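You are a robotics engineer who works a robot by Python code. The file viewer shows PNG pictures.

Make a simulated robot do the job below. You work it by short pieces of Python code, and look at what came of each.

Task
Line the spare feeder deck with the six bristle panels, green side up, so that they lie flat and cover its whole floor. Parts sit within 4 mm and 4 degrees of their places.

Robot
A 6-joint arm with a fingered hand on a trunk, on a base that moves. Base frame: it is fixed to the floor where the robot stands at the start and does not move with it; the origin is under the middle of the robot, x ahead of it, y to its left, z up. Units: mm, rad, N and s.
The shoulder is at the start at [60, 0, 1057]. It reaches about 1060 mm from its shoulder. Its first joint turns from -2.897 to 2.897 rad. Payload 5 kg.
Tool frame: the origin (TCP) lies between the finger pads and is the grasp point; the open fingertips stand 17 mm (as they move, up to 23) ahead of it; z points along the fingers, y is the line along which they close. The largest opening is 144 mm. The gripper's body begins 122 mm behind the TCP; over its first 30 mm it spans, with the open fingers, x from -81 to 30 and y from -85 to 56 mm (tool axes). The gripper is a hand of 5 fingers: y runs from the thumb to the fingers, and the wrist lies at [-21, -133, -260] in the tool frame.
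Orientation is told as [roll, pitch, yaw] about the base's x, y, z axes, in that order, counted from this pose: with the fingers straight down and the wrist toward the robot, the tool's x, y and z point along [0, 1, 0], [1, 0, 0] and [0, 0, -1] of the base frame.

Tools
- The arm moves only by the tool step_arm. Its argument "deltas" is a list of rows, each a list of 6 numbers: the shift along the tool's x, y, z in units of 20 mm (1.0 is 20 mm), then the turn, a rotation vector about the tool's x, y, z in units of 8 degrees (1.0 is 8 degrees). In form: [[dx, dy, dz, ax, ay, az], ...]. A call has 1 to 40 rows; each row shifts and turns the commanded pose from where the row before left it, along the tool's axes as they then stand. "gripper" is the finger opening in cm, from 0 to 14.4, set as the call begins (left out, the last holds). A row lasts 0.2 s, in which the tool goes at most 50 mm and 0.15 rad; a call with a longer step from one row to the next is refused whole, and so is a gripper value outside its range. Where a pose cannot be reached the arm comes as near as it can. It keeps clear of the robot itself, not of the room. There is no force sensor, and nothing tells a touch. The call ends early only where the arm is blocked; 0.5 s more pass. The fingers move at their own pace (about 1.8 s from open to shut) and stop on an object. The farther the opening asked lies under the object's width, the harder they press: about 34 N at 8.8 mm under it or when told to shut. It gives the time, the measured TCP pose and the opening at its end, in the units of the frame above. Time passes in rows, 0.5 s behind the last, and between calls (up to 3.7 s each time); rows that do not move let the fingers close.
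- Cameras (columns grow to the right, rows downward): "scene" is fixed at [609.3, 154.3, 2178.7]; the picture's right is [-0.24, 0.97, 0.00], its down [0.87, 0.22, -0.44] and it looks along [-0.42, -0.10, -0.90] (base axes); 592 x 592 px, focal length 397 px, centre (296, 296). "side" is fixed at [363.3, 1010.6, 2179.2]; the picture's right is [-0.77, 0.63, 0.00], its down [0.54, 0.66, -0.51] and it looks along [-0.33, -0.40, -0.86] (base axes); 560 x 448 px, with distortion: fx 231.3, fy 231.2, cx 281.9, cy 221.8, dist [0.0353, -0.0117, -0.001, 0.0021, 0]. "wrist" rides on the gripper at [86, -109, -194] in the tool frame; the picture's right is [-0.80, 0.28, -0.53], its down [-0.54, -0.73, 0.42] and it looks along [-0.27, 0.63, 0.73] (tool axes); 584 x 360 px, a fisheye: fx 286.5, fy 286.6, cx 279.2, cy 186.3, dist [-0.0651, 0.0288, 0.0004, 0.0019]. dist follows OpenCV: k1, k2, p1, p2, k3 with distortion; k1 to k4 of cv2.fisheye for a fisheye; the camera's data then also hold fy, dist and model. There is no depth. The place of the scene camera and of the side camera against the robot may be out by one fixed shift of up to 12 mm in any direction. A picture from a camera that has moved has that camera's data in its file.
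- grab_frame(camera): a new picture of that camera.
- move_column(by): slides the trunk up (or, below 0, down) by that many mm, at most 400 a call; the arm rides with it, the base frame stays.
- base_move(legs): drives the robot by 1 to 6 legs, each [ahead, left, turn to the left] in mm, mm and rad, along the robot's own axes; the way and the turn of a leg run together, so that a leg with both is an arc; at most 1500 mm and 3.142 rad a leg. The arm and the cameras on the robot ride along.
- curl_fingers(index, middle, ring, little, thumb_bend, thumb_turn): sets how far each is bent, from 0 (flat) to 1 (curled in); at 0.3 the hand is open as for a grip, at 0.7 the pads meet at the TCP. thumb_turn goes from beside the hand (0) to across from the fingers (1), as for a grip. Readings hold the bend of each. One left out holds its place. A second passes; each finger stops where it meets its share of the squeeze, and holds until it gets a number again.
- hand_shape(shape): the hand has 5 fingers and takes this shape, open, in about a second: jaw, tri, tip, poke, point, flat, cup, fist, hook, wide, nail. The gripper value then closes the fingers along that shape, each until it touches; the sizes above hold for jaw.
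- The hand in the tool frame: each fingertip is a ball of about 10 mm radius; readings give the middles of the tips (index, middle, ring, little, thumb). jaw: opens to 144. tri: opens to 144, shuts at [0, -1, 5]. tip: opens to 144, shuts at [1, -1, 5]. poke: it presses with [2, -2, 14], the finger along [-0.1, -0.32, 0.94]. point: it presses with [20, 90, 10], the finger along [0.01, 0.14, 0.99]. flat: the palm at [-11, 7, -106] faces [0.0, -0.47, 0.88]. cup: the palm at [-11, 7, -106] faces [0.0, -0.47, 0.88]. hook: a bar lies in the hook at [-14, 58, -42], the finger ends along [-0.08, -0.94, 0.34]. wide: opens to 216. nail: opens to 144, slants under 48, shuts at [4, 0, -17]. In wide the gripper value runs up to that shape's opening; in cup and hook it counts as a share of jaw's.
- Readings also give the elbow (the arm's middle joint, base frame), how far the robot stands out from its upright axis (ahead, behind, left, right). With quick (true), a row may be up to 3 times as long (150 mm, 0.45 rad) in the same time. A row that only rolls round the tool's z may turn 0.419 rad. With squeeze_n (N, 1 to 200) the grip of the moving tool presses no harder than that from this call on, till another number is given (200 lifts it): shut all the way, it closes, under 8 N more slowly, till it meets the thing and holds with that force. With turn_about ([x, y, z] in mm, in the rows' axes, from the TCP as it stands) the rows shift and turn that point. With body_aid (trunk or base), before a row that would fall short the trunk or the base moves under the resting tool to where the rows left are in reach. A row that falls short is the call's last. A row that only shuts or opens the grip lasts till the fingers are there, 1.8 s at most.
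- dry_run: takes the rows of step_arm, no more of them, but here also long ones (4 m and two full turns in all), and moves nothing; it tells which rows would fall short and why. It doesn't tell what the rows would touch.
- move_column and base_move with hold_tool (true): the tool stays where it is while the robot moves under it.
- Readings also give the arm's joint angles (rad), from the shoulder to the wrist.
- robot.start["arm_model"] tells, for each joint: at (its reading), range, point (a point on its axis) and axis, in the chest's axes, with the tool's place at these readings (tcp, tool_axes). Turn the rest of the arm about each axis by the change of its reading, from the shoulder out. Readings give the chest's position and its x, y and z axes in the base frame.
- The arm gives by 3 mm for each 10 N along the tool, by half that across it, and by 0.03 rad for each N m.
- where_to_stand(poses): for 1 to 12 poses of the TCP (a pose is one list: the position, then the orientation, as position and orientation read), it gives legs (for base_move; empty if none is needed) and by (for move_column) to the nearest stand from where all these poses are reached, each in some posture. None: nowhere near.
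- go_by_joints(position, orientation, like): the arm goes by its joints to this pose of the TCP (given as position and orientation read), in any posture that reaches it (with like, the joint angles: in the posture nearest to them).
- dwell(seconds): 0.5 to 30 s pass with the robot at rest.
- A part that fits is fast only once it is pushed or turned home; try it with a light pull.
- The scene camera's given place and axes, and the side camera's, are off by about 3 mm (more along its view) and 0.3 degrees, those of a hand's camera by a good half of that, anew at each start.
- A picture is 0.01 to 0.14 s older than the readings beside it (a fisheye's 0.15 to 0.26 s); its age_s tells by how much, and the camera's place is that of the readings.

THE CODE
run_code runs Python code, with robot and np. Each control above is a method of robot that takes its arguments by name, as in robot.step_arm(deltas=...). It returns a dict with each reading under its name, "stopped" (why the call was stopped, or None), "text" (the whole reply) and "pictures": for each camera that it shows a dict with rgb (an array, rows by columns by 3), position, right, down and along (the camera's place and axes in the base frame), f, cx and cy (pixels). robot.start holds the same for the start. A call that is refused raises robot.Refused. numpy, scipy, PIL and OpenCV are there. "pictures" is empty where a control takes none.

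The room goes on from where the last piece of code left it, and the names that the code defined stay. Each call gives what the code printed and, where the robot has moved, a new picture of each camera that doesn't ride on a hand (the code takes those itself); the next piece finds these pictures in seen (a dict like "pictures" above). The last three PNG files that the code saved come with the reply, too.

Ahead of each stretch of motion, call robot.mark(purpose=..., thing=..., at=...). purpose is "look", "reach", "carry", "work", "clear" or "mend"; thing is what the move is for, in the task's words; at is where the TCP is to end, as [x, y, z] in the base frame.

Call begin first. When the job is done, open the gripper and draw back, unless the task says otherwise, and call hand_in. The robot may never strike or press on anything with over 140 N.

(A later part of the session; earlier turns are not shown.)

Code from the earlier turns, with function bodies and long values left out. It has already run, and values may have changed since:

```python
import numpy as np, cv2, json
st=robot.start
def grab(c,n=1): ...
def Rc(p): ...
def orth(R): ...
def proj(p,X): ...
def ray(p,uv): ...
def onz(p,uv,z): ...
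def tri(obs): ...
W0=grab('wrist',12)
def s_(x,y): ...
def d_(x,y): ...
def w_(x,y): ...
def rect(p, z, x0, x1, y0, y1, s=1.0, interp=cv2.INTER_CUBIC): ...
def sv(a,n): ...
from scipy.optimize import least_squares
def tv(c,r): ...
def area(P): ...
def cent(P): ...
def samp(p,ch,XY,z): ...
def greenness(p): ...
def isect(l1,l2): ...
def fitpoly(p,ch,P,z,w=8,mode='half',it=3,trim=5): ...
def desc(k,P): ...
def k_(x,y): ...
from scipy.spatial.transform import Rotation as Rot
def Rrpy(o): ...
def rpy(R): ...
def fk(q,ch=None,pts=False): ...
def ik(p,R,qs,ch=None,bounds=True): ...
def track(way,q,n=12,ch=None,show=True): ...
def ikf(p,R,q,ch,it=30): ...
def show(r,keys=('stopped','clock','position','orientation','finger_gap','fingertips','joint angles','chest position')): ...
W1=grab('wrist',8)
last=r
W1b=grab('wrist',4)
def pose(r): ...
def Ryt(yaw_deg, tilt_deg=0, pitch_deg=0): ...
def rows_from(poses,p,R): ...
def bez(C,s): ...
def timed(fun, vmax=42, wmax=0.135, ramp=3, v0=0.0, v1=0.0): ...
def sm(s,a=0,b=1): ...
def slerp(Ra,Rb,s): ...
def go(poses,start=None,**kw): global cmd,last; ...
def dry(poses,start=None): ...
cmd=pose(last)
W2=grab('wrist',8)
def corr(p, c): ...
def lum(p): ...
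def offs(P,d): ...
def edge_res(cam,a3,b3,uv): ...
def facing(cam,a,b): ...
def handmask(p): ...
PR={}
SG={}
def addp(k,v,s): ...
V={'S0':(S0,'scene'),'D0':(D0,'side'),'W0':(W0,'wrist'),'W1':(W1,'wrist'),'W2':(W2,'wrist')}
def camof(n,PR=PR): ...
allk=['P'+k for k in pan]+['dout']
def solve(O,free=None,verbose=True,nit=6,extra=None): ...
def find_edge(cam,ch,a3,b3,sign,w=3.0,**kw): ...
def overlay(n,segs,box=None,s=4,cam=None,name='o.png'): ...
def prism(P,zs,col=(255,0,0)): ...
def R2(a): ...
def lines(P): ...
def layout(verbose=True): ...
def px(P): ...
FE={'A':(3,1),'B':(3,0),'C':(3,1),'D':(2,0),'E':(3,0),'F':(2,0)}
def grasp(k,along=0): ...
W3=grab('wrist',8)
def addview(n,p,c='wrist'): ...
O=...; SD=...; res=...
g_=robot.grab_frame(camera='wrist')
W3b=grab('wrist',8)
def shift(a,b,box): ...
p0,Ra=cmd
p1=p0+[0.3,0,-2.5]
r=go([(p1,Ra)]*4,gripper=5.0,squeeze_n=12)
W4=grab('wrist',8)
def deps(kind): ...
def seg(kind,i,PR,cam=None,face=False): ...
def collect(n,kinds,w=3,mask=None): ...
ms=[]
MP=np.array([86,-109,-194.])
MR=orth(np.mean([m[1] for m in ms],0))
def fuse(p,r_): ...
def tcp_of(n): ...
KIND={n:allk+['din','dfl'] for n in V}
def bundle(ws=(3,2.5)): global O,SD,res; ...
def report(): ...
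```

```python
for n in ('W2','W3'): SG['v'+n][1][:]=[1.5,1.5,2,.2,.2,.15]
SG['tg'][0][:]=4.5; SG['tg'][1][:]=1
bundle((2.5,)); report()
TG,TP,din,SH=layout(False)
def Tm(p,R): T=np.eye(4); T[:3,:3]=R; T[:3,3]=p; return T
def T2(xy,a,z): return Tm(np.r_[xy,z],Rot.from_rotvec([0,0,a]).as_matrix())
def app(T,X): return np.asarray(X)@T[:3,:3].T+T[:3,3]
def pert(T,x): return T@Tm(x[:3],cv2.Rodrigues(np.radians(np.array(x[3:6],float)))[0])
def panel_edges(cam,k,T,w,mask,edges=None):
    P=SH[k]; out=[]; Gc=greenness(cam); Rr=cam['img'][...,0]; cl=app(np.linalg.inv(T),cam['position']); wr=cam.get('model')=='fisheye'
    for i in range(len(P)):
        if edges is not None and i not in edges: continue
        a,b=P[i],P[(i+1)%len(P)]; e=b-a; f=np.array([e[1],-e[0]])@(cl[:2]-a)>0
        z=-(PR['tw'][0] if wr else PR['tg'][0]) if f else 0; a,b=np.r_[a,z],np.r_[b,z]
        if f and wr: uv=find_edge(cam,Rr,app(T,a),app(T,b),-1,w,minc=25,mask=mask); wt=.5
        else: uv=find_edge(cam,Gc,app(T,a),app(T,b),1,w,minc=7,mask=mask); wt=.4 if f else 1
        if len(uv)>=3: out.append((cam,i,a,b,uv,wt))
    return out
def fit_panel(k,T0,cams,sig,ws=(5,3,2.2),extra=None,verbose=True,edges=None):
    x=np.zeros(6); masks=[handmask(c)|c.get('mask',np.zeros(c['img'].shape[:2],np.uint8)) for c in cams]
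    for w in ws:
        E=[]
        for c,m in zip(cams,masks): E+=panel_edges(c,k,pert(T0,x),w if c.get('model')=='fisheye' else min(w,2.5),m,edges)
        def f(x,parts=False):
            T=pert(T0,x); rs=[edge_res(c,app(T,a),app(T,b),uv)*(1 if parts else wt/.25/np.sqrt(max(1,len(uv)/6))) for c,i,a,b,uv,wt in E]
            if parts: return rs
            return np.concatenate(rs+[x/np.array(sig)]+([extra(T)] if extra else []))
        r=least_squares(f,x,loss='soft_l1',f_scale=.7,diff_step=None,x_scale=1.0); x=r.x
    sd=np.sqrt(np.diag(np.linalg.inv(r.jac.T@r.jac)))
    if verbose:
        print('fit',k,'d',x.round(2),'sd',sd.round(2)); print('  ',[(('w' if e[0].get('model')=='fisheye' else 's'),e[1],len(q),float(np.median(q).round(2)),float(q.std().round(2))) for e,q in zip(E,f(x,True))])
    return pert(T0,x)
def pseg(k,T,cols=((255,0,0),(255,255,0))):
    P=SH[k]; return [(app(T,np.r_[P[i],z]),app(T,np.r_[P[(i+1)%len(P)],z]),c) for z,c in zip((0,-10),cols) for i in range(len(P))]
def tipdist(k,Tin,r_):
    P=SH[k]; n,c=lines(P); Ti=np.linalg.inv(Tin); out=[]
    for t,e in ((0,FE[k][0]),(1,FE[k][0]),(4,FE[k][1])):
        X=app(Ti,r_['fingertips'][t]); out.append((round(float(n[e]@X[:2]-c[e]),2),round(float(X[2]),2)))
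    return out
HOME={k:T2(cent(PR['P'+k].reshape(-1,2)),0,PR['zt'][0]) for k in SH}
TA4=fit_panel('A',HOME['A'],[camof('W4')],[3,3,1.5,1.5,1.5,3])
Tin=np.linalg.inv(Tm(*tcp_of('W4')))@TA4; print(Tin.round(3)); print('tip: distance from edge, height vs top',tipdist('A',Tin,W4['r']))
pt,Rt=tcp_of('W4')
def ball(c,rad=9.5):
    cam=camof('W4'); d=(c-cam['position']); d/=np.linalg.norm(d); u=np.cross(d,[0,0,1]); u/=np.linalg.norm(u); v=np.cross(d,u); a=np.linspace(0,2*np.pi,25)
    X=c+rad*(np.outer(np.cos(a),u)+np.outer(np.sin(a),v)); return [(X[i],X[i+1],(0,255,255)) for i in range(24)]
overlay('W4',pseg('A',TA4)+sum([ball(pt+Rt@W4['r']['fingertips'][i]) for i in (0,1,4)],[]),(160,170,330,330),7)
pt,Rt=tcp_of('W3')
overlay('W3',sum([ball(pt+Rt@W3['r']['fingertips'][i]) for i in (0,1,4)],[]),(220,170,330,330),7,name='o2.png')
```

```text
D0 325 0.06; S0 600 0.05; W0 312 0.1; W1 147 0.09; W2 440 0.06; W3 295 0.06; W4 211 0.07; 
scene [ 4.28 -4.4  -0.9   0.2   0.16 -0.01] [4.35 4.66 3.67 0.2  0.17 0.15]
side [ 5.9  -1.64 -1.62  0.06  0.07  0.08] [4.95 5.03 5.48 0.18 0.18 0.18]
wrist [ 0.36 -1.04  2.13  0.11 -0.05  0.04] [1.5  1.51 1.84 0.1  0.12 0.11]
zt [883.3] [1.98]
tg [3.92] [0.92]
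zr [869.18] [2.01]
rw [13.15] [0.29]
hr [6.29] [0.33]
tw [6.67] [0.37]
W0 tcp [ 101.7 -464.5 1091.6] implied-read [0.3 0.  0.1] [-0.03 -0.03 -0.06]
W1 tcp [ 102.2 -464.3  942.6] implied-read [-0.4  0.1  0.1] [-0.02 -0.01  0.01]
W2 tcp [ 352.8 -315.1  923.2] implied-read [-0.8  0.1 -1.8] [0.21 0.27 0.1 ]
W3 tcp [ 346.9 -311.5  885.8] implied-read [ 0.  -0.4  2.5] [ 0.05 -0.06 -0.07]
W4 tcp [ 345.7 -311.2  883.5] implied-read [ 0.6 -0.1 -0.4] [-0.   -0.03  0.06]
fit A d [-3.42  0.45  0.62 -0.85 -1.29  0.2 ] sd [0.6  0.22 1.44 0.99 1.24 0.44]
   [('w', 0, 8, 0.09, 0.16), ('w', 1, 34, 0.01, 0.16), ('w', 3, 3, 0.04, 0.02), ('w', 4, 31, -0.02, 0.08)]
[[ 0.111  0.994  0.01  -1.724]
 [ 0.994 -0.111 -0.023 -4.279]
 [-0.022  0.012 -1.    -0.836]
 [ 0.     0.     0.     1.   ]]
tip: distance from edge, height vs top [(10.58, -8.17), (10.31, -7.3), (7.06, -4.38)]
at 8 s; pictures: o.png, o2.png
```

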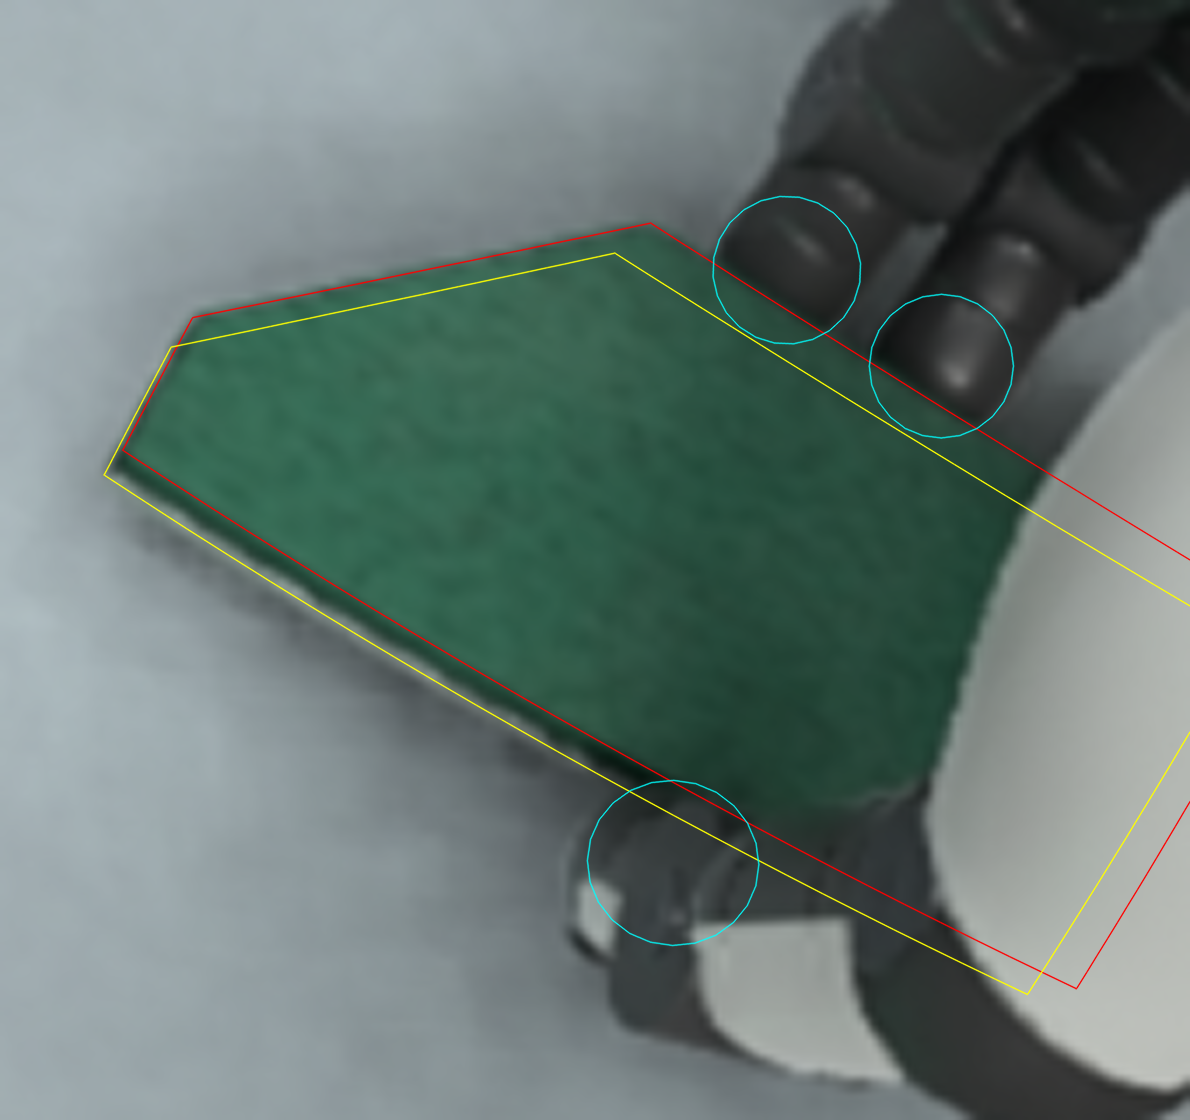

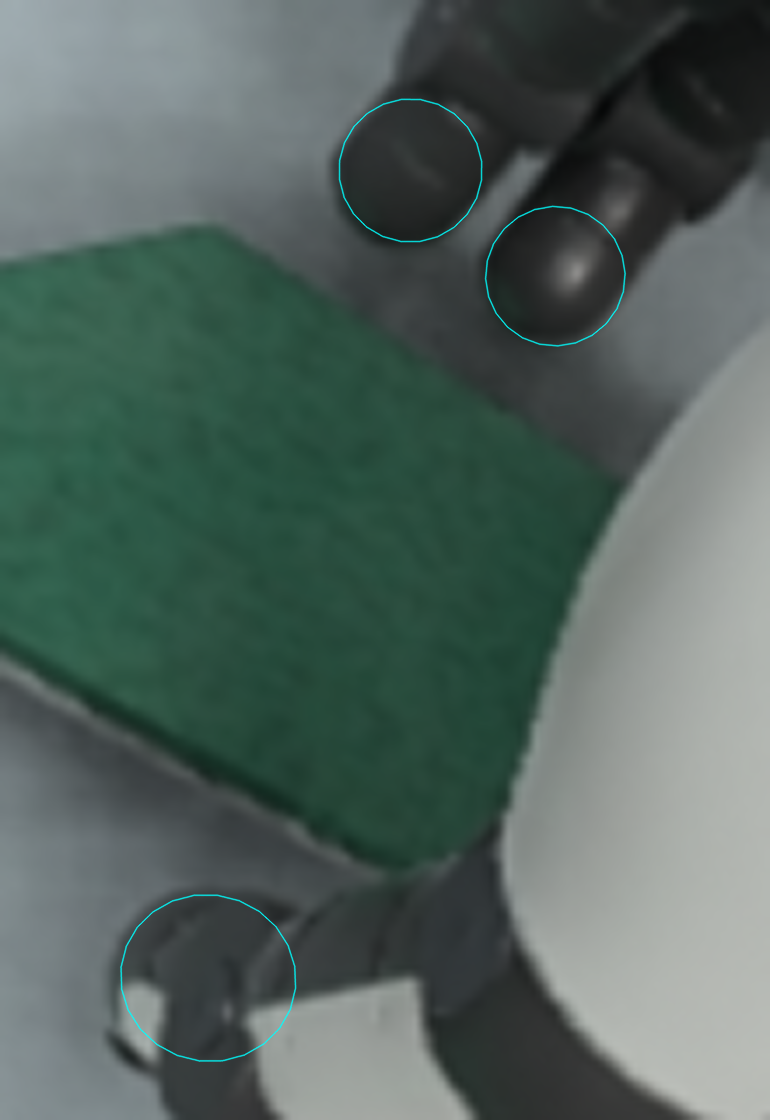

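```python
def Rx(d): return Rot.from_rotvec([np.radians(d),0,0]).as_matrix()
def place_pose(k,Tin,r_,tilt,shift=(0,0),low='thumb',clear=1.2,over=None):
    # TCP pose that puts panel k over its place (+shift), tilted about the tool x, with the tips `clear` above what lies under them
    zf=PR['zr'][0]-PR['hr'][0]
    Tp=T2(TG[k][0]+np.array(shift),TG[k][1],zf+20); Tt=Tp@np.linalg.inv(Tin)
    ax=Tt[:3,0].copy(); ax[2]=0; ax/=np.linalg.norm(ax); Rw=Rot.from_rotvec(ax*np.radians(tilt)).as_matrix()
    Tp[:3,:3]=Rw@Tp[:3,:3]
    # keep the middle of the underside over the place
    Tp[:2,3]+=Tp[:2,3]-app(Tp,[0,0,-10])[:2]
    Tt=Tp@np.linalg.inv(Tin); tips=app(Tt,[r_['fingertips'][i] for i in (0,1,4)])
    under=np.array(over)+zf
    cl=tips[:,2]-np.array([9.8,9.8,10.8])-under; dz=clear-cl.min(); Tt[2,3]+=dz; Tp[2,3]+=dz
    bot=app(Tp,np.c_[SH[k],np.full(len(SH[k]),-10)])[:,2]-zf
    print('tip clearances',(cl+dz).round(1),'underside above floor',bot.round(1),'tcp',Tt[:3,3].round(1),np.degrees(rpy(Tt[:3,:3])).round(1))
    return Tt,Tp
DA=np.radians(-6.3); U=np.array([np.cos(DA),np.sin(DA)]); Vv=np.array([-np.sin(DA),np.cos(DA)])
Tt,Tp=place_pose('A',Tin,last,-6,-1.0*U-0.5*Vv,over=(6.3,6.3,0))
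p0,Ra=cmd; p1=Tt[:3,3]+[0,0,16]; Rb=Tt[:3,:3]
robot.mark(purpose='carry',thing='bristle panel (far-left corner piece)',at=Tt[:3,3].round(1).tolist())
def arc(p0,p1,h0,h1):
    return [p0,p0+[0,0,h0*.6],p0+[0,0,h0]+0.1*np.r_[(p1-p0)[:2],0],p1+[0,0,h1]-0.1*np.r_[(p1-p0)[:2],0],p1+[0,0,h1*.6],p1]
C_=arc(p0,p1,75,45)
path=timed(lambda s:(bez(C_,s),slerp(Ra,Rb,sm(s,.2,.9))),vmax=42,ramp=4); path+=[path[-1]]
print(np.array([p for p,_ in path]).round(0).tolist())
d=dry(path)
```

```text
tip clearances [1.2 2.  2. ] underside above floor [10.   8.2  7.8 14.4 14.4] tcp [514.4 176.3 883.5] [ 0.6 -4.7 -6.4]
[[347.0, -312.0, 890.0], [349.0, -304.0, 905.0], [357.0, -282.0, 919.0], [369.0, -247.0, 928.0], [382.0, -209.0, 934.0], [396.0, -170.0, 937.0], [409.0, -131.0, 939.0], [422.0, -93.0, 940.0], [435.0, -54.0, 940.0], [449.0, -15.0, 939.0], [462.0, 24.0, 937.0], [475.0, 62.0, 934.0], [489.0, 101.0, 930.0], [501.0, 136.0, 924.0], [509.0, 161.0, 916.0], [514.0, 175.0, 906.0], [514.0, 176.0, 899.0], [514.0, 176.0, 899.0]]
would fall short: row 5, 6, 7, 8, 9, 10, 11, 12, 13, 14, 15, 16, 17 (row 5: the arm would meet the robot's body; short by 16.0 mm and 0.0 rad; another posture of the arm reaches the last pose; with body_aid the robot looks for a place from which the rows are in reach)
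fingertips at the last pose, as now bent (base frame): [[554.0, 184.0, 895.0], [551.0, 159.0, 896.0], [494.0, 143.0, 980.0], [491.0, 127.0, 989.0], [474.0, 181.0, 891.0]]
at 8 s; pictures: scene, side
```

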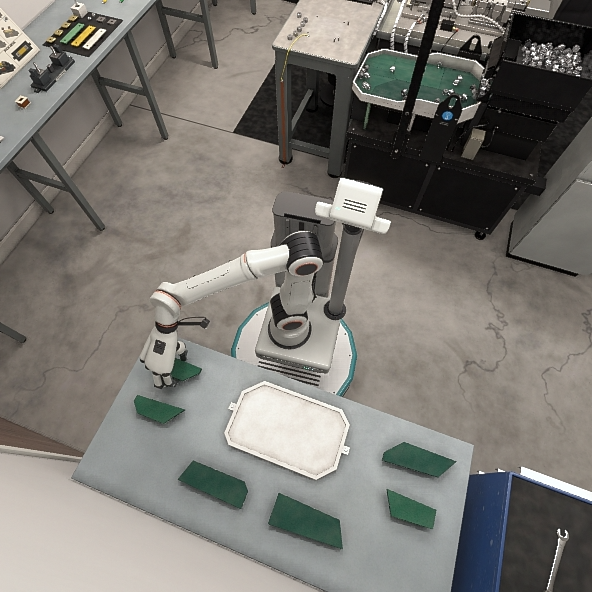

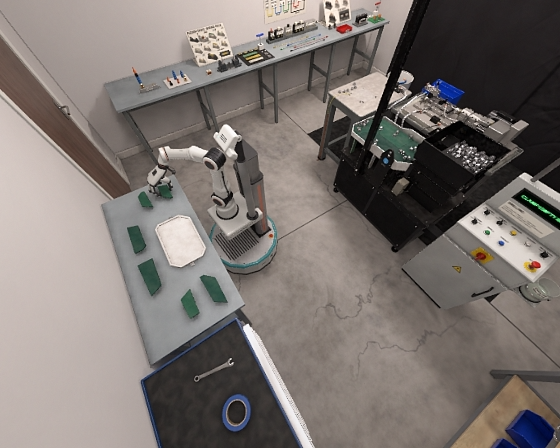

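```python
def dq(poses,start=None):
    p,R=cmd if start is None else start
    t=robot.dry_run(deltas=rows_from(poses,p,R))['text'].split('\n')[0]; return t
R6=Ryt(-6.3)
up=(cmd[0]+[0,0,50],cmd[1]); o1=(np.array([520,-250,935.]),R6); o2=(np.array([560,50,935.]),R6)
print(dq([up,o1,o2]))
for y in (-200,-100,30,180,350):
    for x in (365,400,440,480):
        t=dq([up,o1,(np.array([560,y,935.]),R6),(np.array([x,y,935.]),R6),(np.array([x,y,885.]),R6)]); print(x,y,t[:200])
```

```text
every row is in reach
365 -200 would fall short: row 4, 5 (row 4: the arm would meet the robot's body; short by 43.0 mm and 0.0 rad; the last pose is in reach with the trunk moved by 100.0 mm; with body_aid the robot looks for a pl
400 -200 would fall short: row 4 (row 4: the arm would meet the robot's body; short by 6.0 mm and 0.0 rad; another posture of the arm reaches the last pose; with body_aid the robot looks for a place from which
440 -200 every row is in reach
480 -200 every row is in reach
365 -100 would fall short: row 4, 5 (row 4: the arm would meet the robot's body; short by 86.0 mm and 0.0 rad; no clear posture reaches the last pose from here; it does with the base -71.0 mm ahead and 71.0 to
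400 -100 would fall short: row 4, 5 (row 4: the arm would meet the robot's body; short by 50.0 mm and 0.0 rad; the last pose is in reach with the trunk moved by 50.0 mm; with body_aid the robot looks for a pla
440 -100 would fall short: row 4, 5 (row 4: the arm would meet the robot's body; short by 10.0 mm and 0.0 rad; the last pose is in reach with the trunk moved by 50.0 mm; with body_aid the robot looks for a pla
480 -100 every row is in reach
365 30 would fall short: row 4, 5 (row 4: the arm would meet the robot's body; short by 104.0 mm and 0.0 rad; no clear posture reaches the last pose from here; it does with the base -100.0 mm ahead and 0.0 t
400 30 would fall short: row 4, 5 (row 4: the arm would meet the robot's body; short by 68.0 mm and 0.0 rad; no clear posture reaches the last pose from here; it does with the base -71.0 mm ahead and 71.0 to
440 30 would fall short: row 4, 5 (row 4: the arm would meet the robot's body; short by 28.0 mm and 0.0 rad; the last pose is in reach with the trunk moved by 50.0 mm; with body_aid the robot looks for a pla
480 30 every row is in reach
365 180 would fall short: row 4, 5 (row 4: the arm would meet the robot's body; short by 26.0 mm and 0.0 rad; another posture of the arm reaches the last pose; with body_aid the robot looks for a place from w
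400 180 every row is in reach
440 180 every row is in reach
480 180 every row is in reach
365 350 every row is in reach
400 350 every row is in reach
440 350 every row is in reach
480 350 every row is in reach
at 8 s; pictures: scene, side
```

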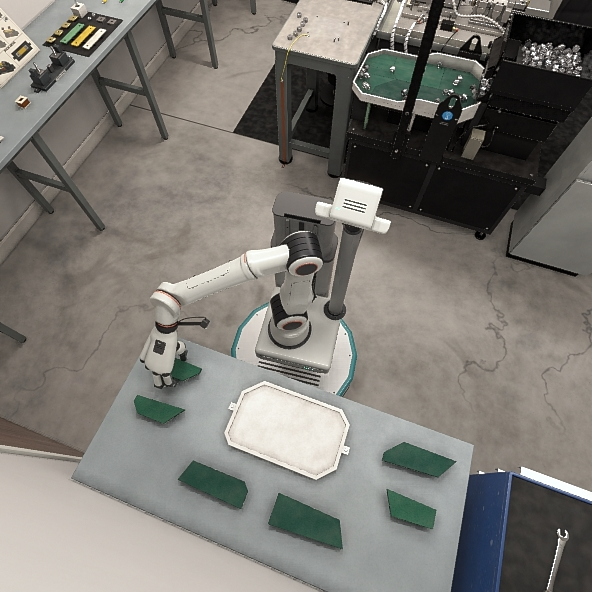

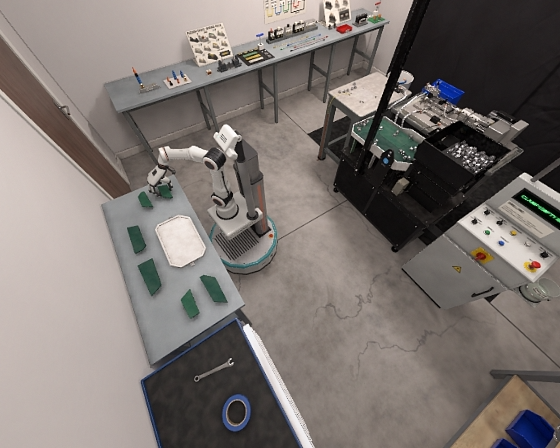

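```python
def turn(p,y0,y1,tilt=0): return [(np.array(p,float),Ryt(y,tilt)) for y in np.linspace(y0,y1,5)[1:]]
pre=[up,o1,(np.array([540,50,935.]),R6)]
for nm,p,y,tl in [('B',(488,-331),-7,0),('C',(642,-77),-8,0),('D',(673,204),-2,0),('E',(433,499),-2,0),('F',(577,494),-2,0)]:
    print(nm,dq(pre+[(np.r_[p,935.],Ryt(y)),(np.r_[p,884.],Ryt(y))])[:160])
pre2=pre[:2]+[(np.array([490,50,925.]),R6)]+turn([490,50,925],-6,-96)+turn([440,50,925],-96,-186)
print('turn',dq(pre2)[:200])
ch=np.array(last['chest position'])
for nm,p,y,tl in [('pC',(492,16),-188,5),('pB',(378,187),-187,-5),('pE',(365,31),-186,-5),('pF',(427,-7),-182,0),('pD',(440,163),-182,0),('E180',(433,499),-186.3,0),('B180',(488,-331),-182,0)]:
    print(nm,dq(pre2+[(np.r_[p,920.],Ryt(y,tl)),(np.r_[p,882.],Ryt(y,tl))])[:260])
    for z in (920,882):
        a=np.arctan2(p[1],p[0]+73); q,e=ikf(np.r_[p,z],Ryt(y,tl),[-a,0.6,0,1.5,-.6,2.1,2.6],ch,80); print('     ',z,q.round(2),round(e,1))
```

```text
B every row is in reach
C every row is in reach
D every row is in reach
E every row is in reach
F every row is in reach
turn every row is in reach
pC every row is in reach
      920 [-0.04  0.28  0.    1.51 -0.86  2.46  2.37] 0.0
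      882 [-0.04  0.29  0.    1.58 -0.74  2.3   2.48] 0.0
pB every row is in reach
      920 [-0.38  0.19  0.    1.67 -0.63  2.5   2.67] 0.0
      882 [-0.38  0.22  0.    1.73 -0.53  2.34  2.76] 0.0
pE every row is in reach
      920 [-0.08  0.06  0.    1.83 -0.93  2.6   2.26] 0.0
      882 [-0.08  0.09  0.    1.89 -0.79  2.41  2.4 ] 0.0
pF every row is in reach
      920 [-0.02  0.16  0.    1.68 -0.98  2.54  2.18] 0.0
      882 [-0.02  0.18  0.    1.75 -0.85  2.36  2.31] 0.0
pD every row is in reach
      920 [-0.34  0.28  0.    1.53 -0.76  2.52  2.53] 0.0
      882 [-0.34  0.3   0.    1.59 -0.65  2.36  2.63] 0.0
E180 would fall short: row 12 (row 12: joint 5 at its end (1 is at the shoulder); short by 10.0 mm and 0.0 rad; another posture of the arm reaches the last pose; with body_aid the robot looks for a place from which the rows are in reach)
      920 [-0.78  0.98  0.    0.43 -1.    3.14  2.67] 1.3
      882 [-0.78  0.93  0.    0.61 -0.55  2.63  3.07] 0.0
B180 every row is in reach
      920 [ 0.51  0.6   0.    1.07 -1.56  2.81  1.35] 0.0
      882 [ 0.51  0.6   0.    1.15 -1.35  2.57  1.59] 0.0
at 8 s; pictures: scene, side
```

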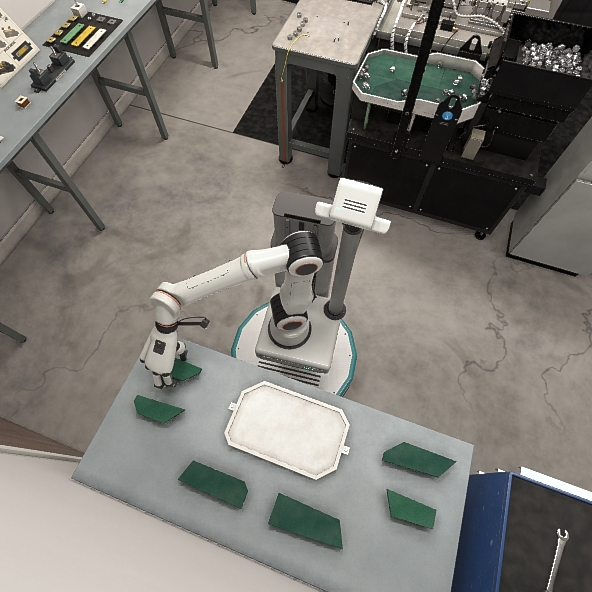

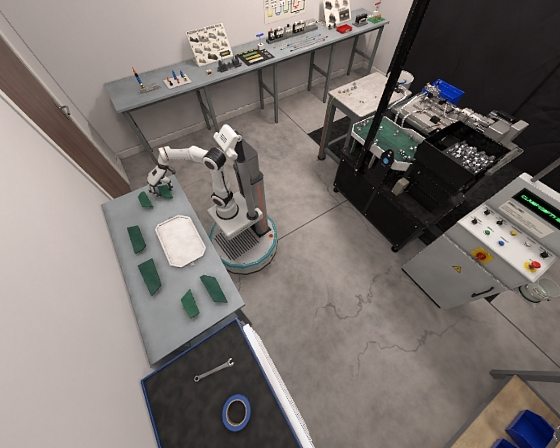

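```python
p0,Ra=cmd; p1=Tt[:3,3]+[0,0,15]; Rb=Tt[:3,:3]
C_=[p0,p0+[0,0,50],p0+[50,10,70],np.array([560,-170,950.]),p1+[5,-50,40],p1+[0,0,25],p1]
path=timed(lambda s:(bez(C_,s),slerp(Ra,Rb,sm(s,.45,.95))),vmax=42,ramp=4); path+=[path[-1]]
print(np.array([p for p,_ in path]).round(0).tolist())
t=dq(path); print(t)
if t.startswith('every'):
    robot.mark(purpose='carry',thing='bristle panel (far-left corner piece)',at=Tt[:3,3].round(1).tolist())
    r=go(path)
    W5=fuse(grab('wrist',8),r); S5=grab('scene',6)
    sv(cv2.resize(W5['img'][0:345,0:400],None,fx=3.5,fy=3.5,interpolation=cv2.INTER_CUBIC),'w.png')
    sv(cv2.resize(S5['img'][372:486,218:378],None,fx=7,fy=7,interpolation=cv2.INTER_CUBIC),'s.png')
```

```text
[[347.0, -313.0, 890.0], [353.0, -310.0, 906.0], [370.0, -299.0, 922.0], [396.0, -274.0, 932.0], [420.0, -243.0, 938.0], [441.0, -209.0, 941.0], [459.0, -174.0, 942.0], [475.0, -137.0, 942.0], [487.0, -99.0, 942.0], [497.0, -60.0, 940.0], [505.0, -21.0, 939.0], [511.0, 19.0, 936.0], [515.0, 58.0, 932.0], [517.0, 98.0, 928.0], [517.0, 135.0, 922.0], [516.0, 160.0, 914.0], [515.0, 174.0, 905.0], [514.0, 176.0, 898.0], [514.0, 176.0, 898.0]]
every row is in reach
rows 19 stopped None t 12.9 pos [515.2 177.8 899.8] err [0.8 1.5 1.3] rot err deg [-0.01  0.22 -0.2 ]
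  gap 56.4 tips [[11.4, 37.0, 5.5], [-12.9, 37.9, 5.3], [0.0, -40.8, 4.4]] q [-0.517, -0.257, 0.0, 2.199, -0.864, 0.796, 0.836] chest [1.3, 0.4, 908.1]
at 13 s; pictures: scene, side, w.png, s.png
```

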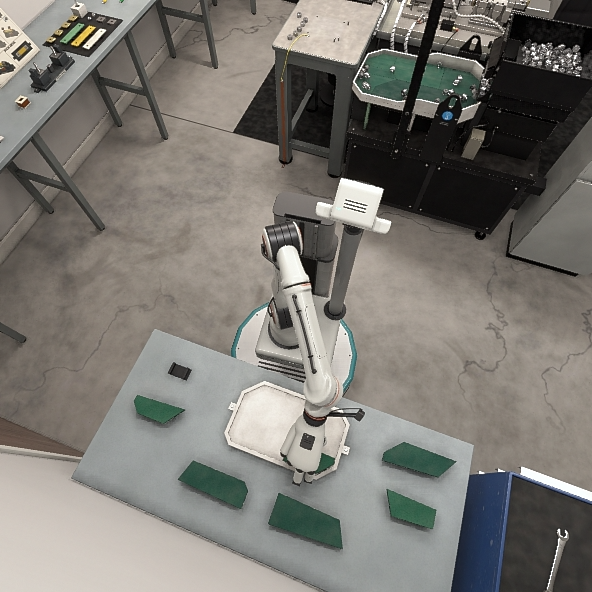

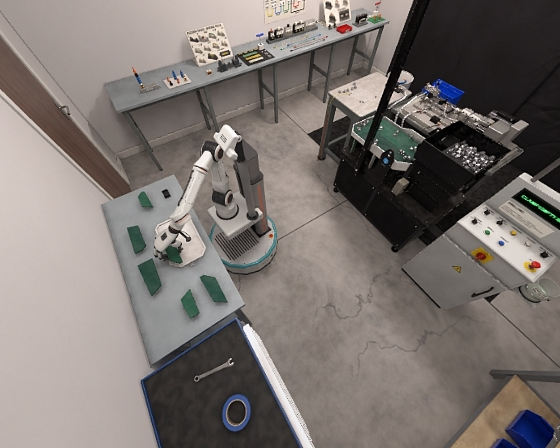

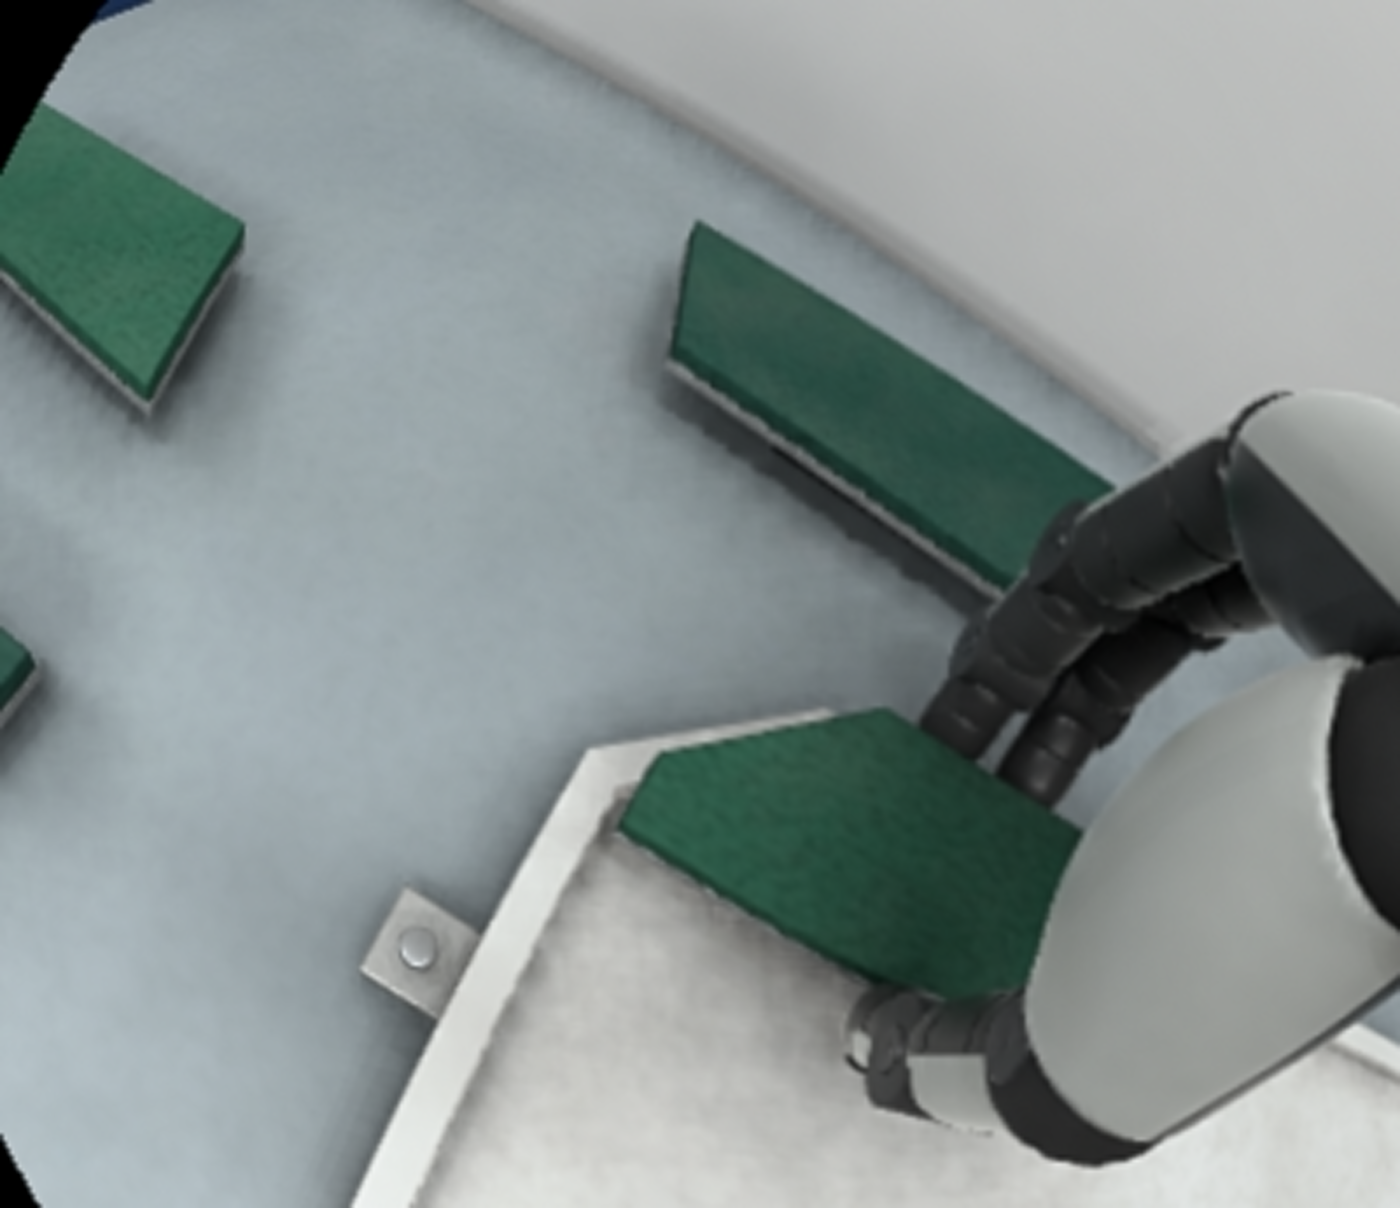

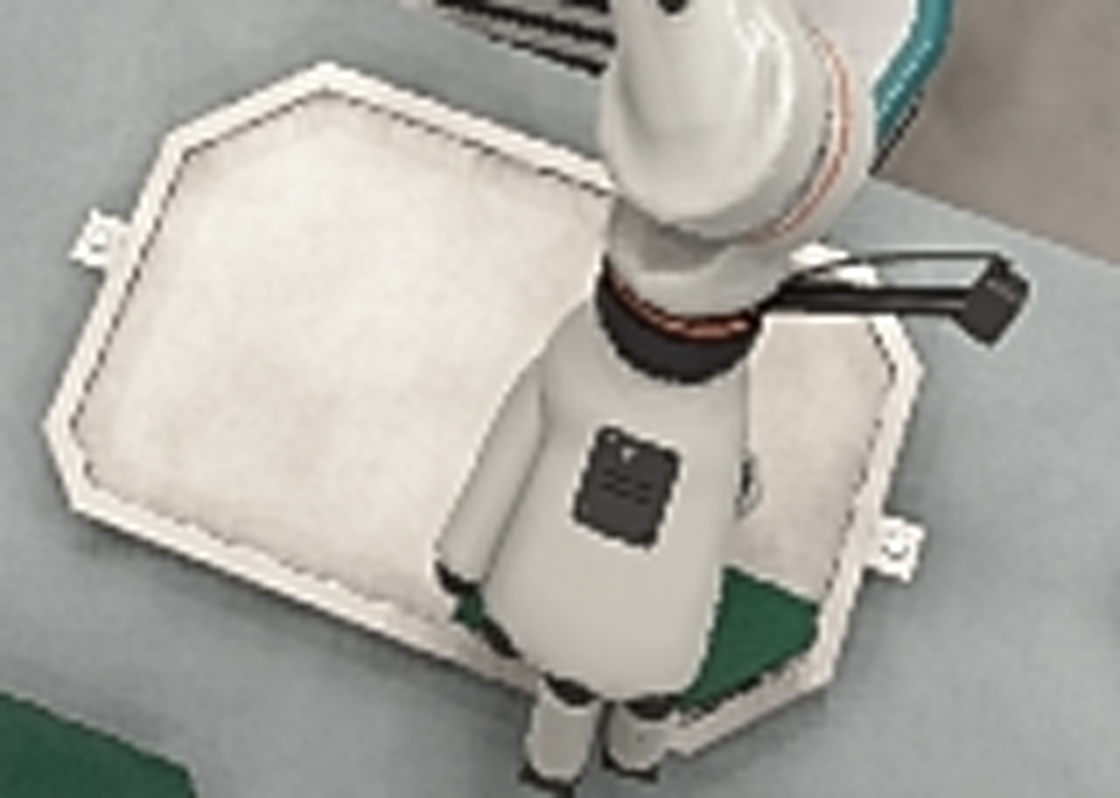

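```python
def pmask(cam,items,d=7):
    m=np.zeros(cam['img'].shape[:2],np.uint8)
    for k,T in items:
        P=SH[k]; X=np.concatenate([np.linspace(np.r_[P[i],z],np.r_[P[(i+1)%len(P)],z],10) for z in (0,-10) for i in range(len(P))]); X=app(T,X)
        ok=((X-cam['position'])@cam['along'])>10
        if ok.sum()>3: cv2.fillConvexPoly(m,cv2.convexHull(np.round(proj(cam,X[ok])).clip(-2000,2000).astype(np.int32)),1)
    return cv2.dilate(m,np.ones((d,d),np.uint8))
onsup=set('BCDEF'); PLACED={}
def locate(n,p,held=None,sig=(1.2,1.2,1.2,.2,.2,.2),full=False,kinds=None,w0=5):
    global O
    addview(n,p); SG['v'+n][1][:]=sig
    KIND[n]=kinds or (['P'+k for k in sorted(onsup)]+['dout','din','dfl'])
    for w in (w0,3,2.2):
        items=list(PLACED.items())+([(held[0],Tm(*tcp_of(n))@held[1])] if held else [])
        p['mask']=pmask(camof(n),items,9 if w>3 else 7)
        On=collect(n,[k for k in KIND[n] if w<4 or k not in('din','dfl')],w); SDn,rs=solve(On,free=['v'+n],verbose=False)
    p['O']=On
    print(n,[(o[1],o[2],len(q),float(np.median(q).round(2))) for o,q in zip(On,rs)])
    pt,Rt=tcp_of(n); print('  tcp implied',pt.round(1),'minus read',(pt-p['tcp'][0]).round(1),'minus cmd',(pt-cmd[0]).round(1),'rot',np.degrees(Rot.from_matrix(Rt@p['tcp'][1].T).as_rotvec()).round(2),'sd',SDn['v'+n].round(2))
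def decksegs():
    return [(*seg(k,i,PR),c) for k,c in (('dout',(0,0,255)),('din',(0,120,255))) for i in range(8)]
def supsegs(): return sum([pseg(k,T2(cent(PR['P'+k].reshape(-1,2)),0,PR['zt'][0])) for k in onsup],[])
locate('W5',W5,('A',Tin))
def scam(p): q=corr(p,PR['scene']); return q
def nomask(c): c=dict(c); c.pop('mask',None); return c
T5=fit_panel('A',Tm(*tcp_of('W5'))@Tin,[nomask(camof('W5')),scam(S5)],[2,2,1.5,2,2,2])
Tin5=np.linalg.inv(Tm(*tcp_of('W5')))@T5; print(Tin5.round(3),tipdist('A',Tin5,last))
overlay('W5',decksegs()+supsegs()+pseg('A',T5),(0,0,400,345),3.5)
overlay(None,decksegs()+pseg('A',T5),(268,412,368,492),10,cam=scam(S5),name='o2.png')
```

```text
W5 [('PD', 0, 4, -0.07), ('PD', 2, 66, 0.02), ('PD', 3, 16, 0.61), ('PE', 2, 3, 0.57), ('PF', 0, 22, 0.04), ('PF', 1, 25, 0.05), ('PF', 2, 30, 0.05), ('dout', 3, 12, 0.0), ('dout', 4, 79, 0.02)]
  tcp implied [514.4 176.5 899.9] minus read [-0.8 -0.6  0.1] minus cmd [-0.1  0.2  1.4] rot [-0.14  0.16 -0.02] sd [0.31 0.56 0.38 0.1  0.07 0.06]
fit A d [ 0.33 -0.23 -1.63 -0.4  -0.7  -0.28] sd [0.53 0.2  1.58 1.57 1.57 0.49]
   [('w', 0, 8, 0.08, 0.15), ('w', 1, 35, -0.02, 0.29), ('w', 4, 31, 0.02, 0.09), ('s', 0, 4, -0.43, 0.05), ('s', 1, 6, -0.01, 0.06), ('s', 4, 8, -0.01, 0.17)]
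[[ 0.107  0.994  0.015 -1.931]
 [ 0.994 -0.106 -0.036 -3.89 ]
 [-0.034  0.019 -0.999  0.783]
 [ 0.     0.     0.     1.   ]] [(9.12, -5.98), (10.14, -6.18), (7.46, -2.26)]
at 13 s; pictures: o.png, o2.png
```

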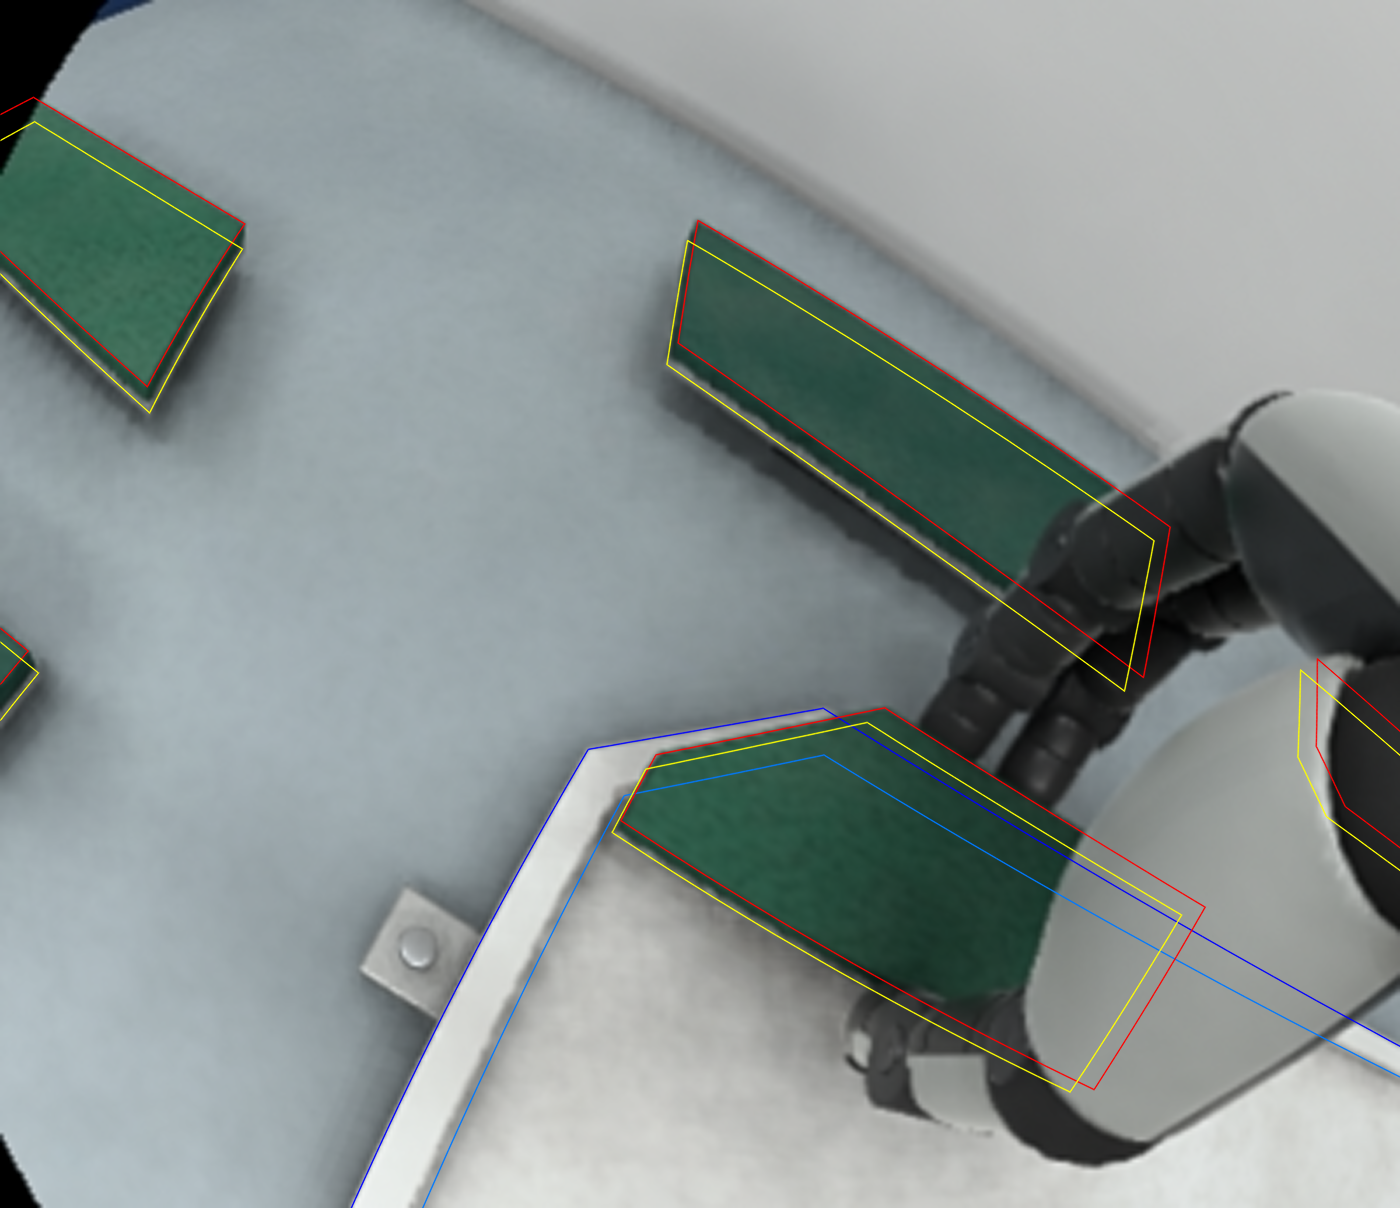

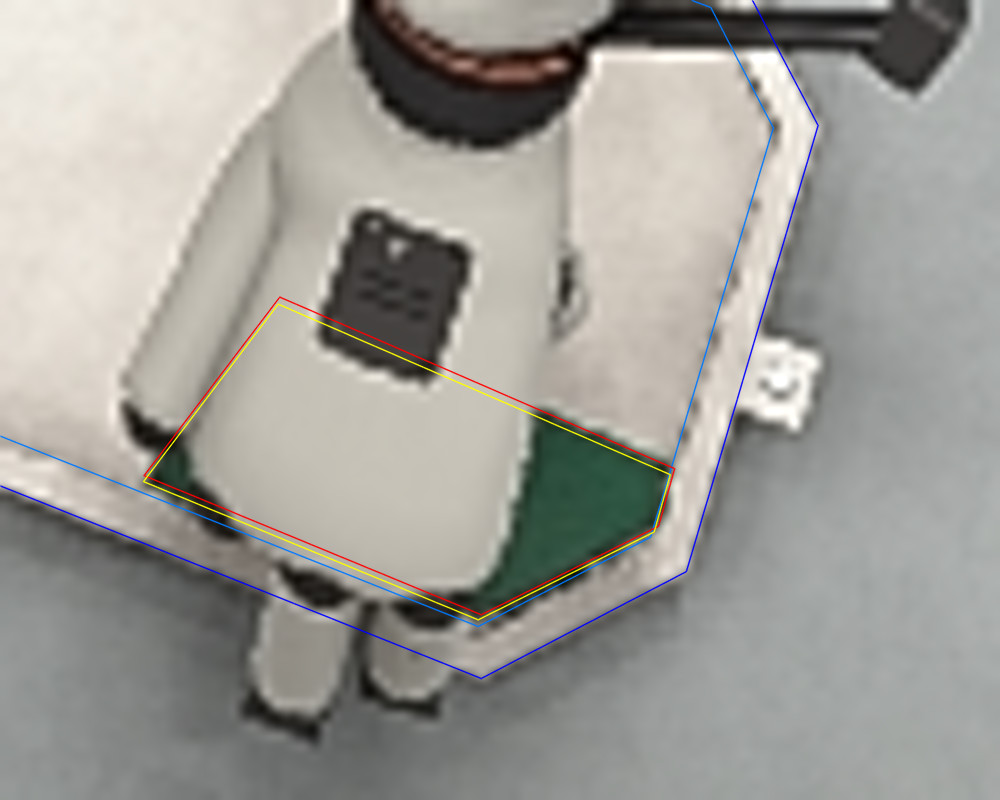

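```python
def heldmask(p):
    m=np.zeros(p['img'].shape[:2],np.uint8)
    if p.get('model')=='fisheye':
        cv2.fillPoly(m,[np.array([(584,360),(285,360),(285,290),(300,235),(335,195),(365,180),(345,150),(345,115),(375,105),(584,200)])],1)
        pt,Rt=p['tcp']; u=proj(p,pt+Rt@p['r']['fingertips'][4])[0]
        cv2.fillConvexPoly(m,np.round([u+[-17,-13],u+[60,-22],u+[60,40],u+[-17,40]]).astype(np.int32),1); m=cv2.dilate(m,np.ones((7,7),np.uint8))
    return m
def fit_held(k,n,Tin0,S=None,sig=(2,2,1.2,1.2,1.2,2),ws=(5,3,2.2)):
    global handmask
    hm=handmask; handmask=heldmask
    try:
        Tt_=Tm(*tcp_of(n)); T=fit_panel(k,Tt_@Tin0,[nomask(camof(n))]+([scam(S)] if S is not None else []),sig,ws)
    finally: handmask=hm
    Ti=np.linalg.inv(Tt_)@T; print('  in hand',Ti[:3,3].round(1),np.degrees(Rot.from_matrix(Ti[:3,:3]@Tin0[:3,:3].T).as_rotvec()).round(2),tipdist(k,Ti,V[n][0]['r'])); return T,Ti
def where(k,T,z=-10):
    c=app(T,[0,0,z]); a=np.arctan2(T[1,0],T[0,0]); d=c[:2]-TG[k][0]; zf=PR['zr'][0]-PR['hr'][0]
    B=app(T,np.c_[SH[k],np.full(len(SH[k]),-10)]); n,cc=lines(din)
    print(k,'off place: across(+far) %.1f along(+left) %.1f yaw %.2f'%(d@U,d@Vv,np.degrees((a-TG[k][1]+np.pi)%(2*np.pi)-np.pi)),'underside z',(B[:,2]-zf).round(1),'corner gaps to rim',(cc-B[:,:2]@n.T).min(1).round(1))
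T5,Tin5=fit_held('A','W5',Tin,S5); where('A',T5)
Tt,Tp=place_pose('A',Tin5,last,-6.5,-1.0*U-0.5*Vv,over=(6.3,6.3,0),clear=1.0); where('A',Tp)
def corrected(n,Tt):
    # command that brings the true tool from its seen pose to Tt
    pt,Rt=tcp_of(n); return cmd[0]+(Tt[:3,3]-pt), Tt[:3,:3]@Rt.T@cmd[1]
p1,Rb=corrected('W5',Tt); p0,Ra=cmd; print(p1-p0,np.degrees(Rot.from_matrix(Rb@Ra.T).as_rotvec()))
path=[(p0+(p1-p0)*[a,a,b],slerp(Ra,Rb,a)) for a,b in ((.6,.3),(1,.7),(1,.93),(1,1))]
robot.mark(purpose='carry',thing='bristle panel (far-left corner piece)',at=p1.round(1).tolist())
r=go(path)
W6=fuse(grab('wrist',8),r); S6=grab('scene',6)
locate('W6',W6,('A',Tin5)); T6,Tin6=fit_held('A','W6',Tin5,S6); where('A',T6)
overlay('W6',decksegs()+pseg('A',T6),(130,170,330,345),6)
```

```text
fit A d [ 0.16 -0.18 -0.77 -1.06 -0.56 -0.38] sd [0.33 0.16 0.69 0.73 0.79 0.34]
   [('w', 0, 8, 0.12, 0.15), ('w', 1, 34, 0.03, 0.25), ('w', 3, 23, 0.01, 0.09), ('w', 4, 32, 0.0, 0.08), ('s', 0, 4, -0.45, 0.05), ('s', 1, 7, -0.05, 0.11), ('s', 4, 8, 0.02, 0.18)]
  in hand [-1.9 -4.1 -0.1] [-0.68 -0.98  0.39] [(9.27, -6.63), (10.33, -7.12), (7.29, -3.14)]
A off place: across(+far) -0.8 along(+left) -0.7 yaw -0.53 underside z [24.1 22.3 24.4 31.7 29.6] corner gaps to rim [ 0.6  0.8 64.1  2.4  0.8]
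tip clearances [1.4 1.  1.3] underside above floor [ 8.4  6.4  6.  13.  13.1] tcp [514.1 176.5 882.6] [ 1.5 -4.5 -6. ]
A off place: across(+far) -1.0 along(+left) -0.5 yaw 0.04 underside z [ 8.4  6.4  6.  13.  13.1] corner gaps to rim [ 0.5  0.9 63.7  1.7  1.4]
[ -0.26439183   0.02317685 -17.23276019] [ 1.12862012 -0.29240744  0.69042607]
rows 4 stopped None t 13.9 pos [515.1 175.9 880.1] err [ 0.9 -0.4 -1.1] rot err deg [ 0.01  0.04 -0.16]
  gap 56.7 tips [[11.4, 37.0, 5.5], [-11.5, 36.7, 5.6], [0.0, -40.8, 4.4]] q [-0.499, -0.255, 0.0, 2.246, -0.855, 0.71, 0.88] chest [1.3, 0.3, 908.1]
W6 [('PD', 0, 7, 0.24), ('PD', 2, 69, 0.01), ('PD', 3, 15, 0.71), ('PF', 0, 24, 0.07), ('PF', 1, 24, 0.23), ('PF', 2, 29, 0.07), ('dout', 3, 34, 0.01), ('dout', 4, 86, -0.01)]
  tcp implied [513.6 175.8 883.2] minus read [-1.2 -0.3  1.6] minus cmd [-0.6 -0.5  2. ] rot [-0.32 -0.04  0.15] sd [0.32 0.56 0.42 0.11 0.06 0.06]
fit A d [ 0.17 -0.15 -0.43 -0.27 -0.48 -0.16] sd [0.32 0.15 0.63 0.66 0.78 0.32]
   [('w', 0, 8, 0.07, 0.11), ('w', 1, 34, 0.08, 0.27), ('w', 3, 23, -0.0, 0.13), ('w', 4, 32, 0.02, 0.08), ('s', 0, 4, -0.36, 0.01), ('s', 1, 7, -0.04, 0.09), ('s', 4, 8, -0.13, 0.13)]
  in hand [-2.  -3.9  0.4] [-0.51 -0.21  0.15] [(8.99, -6.51), (8.88, -7.3), (7.5, -2.37)]
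A off place: across(+far) -1.0 along(+left) -1.4 yaw 0.17 underside z [ 8.   5.8  5.9 14.  13.5] corner gaps to rim [ 1.5  1.8 63.6  1.7  1.6]
at 14 s; pictures: scene, side, o.png
```

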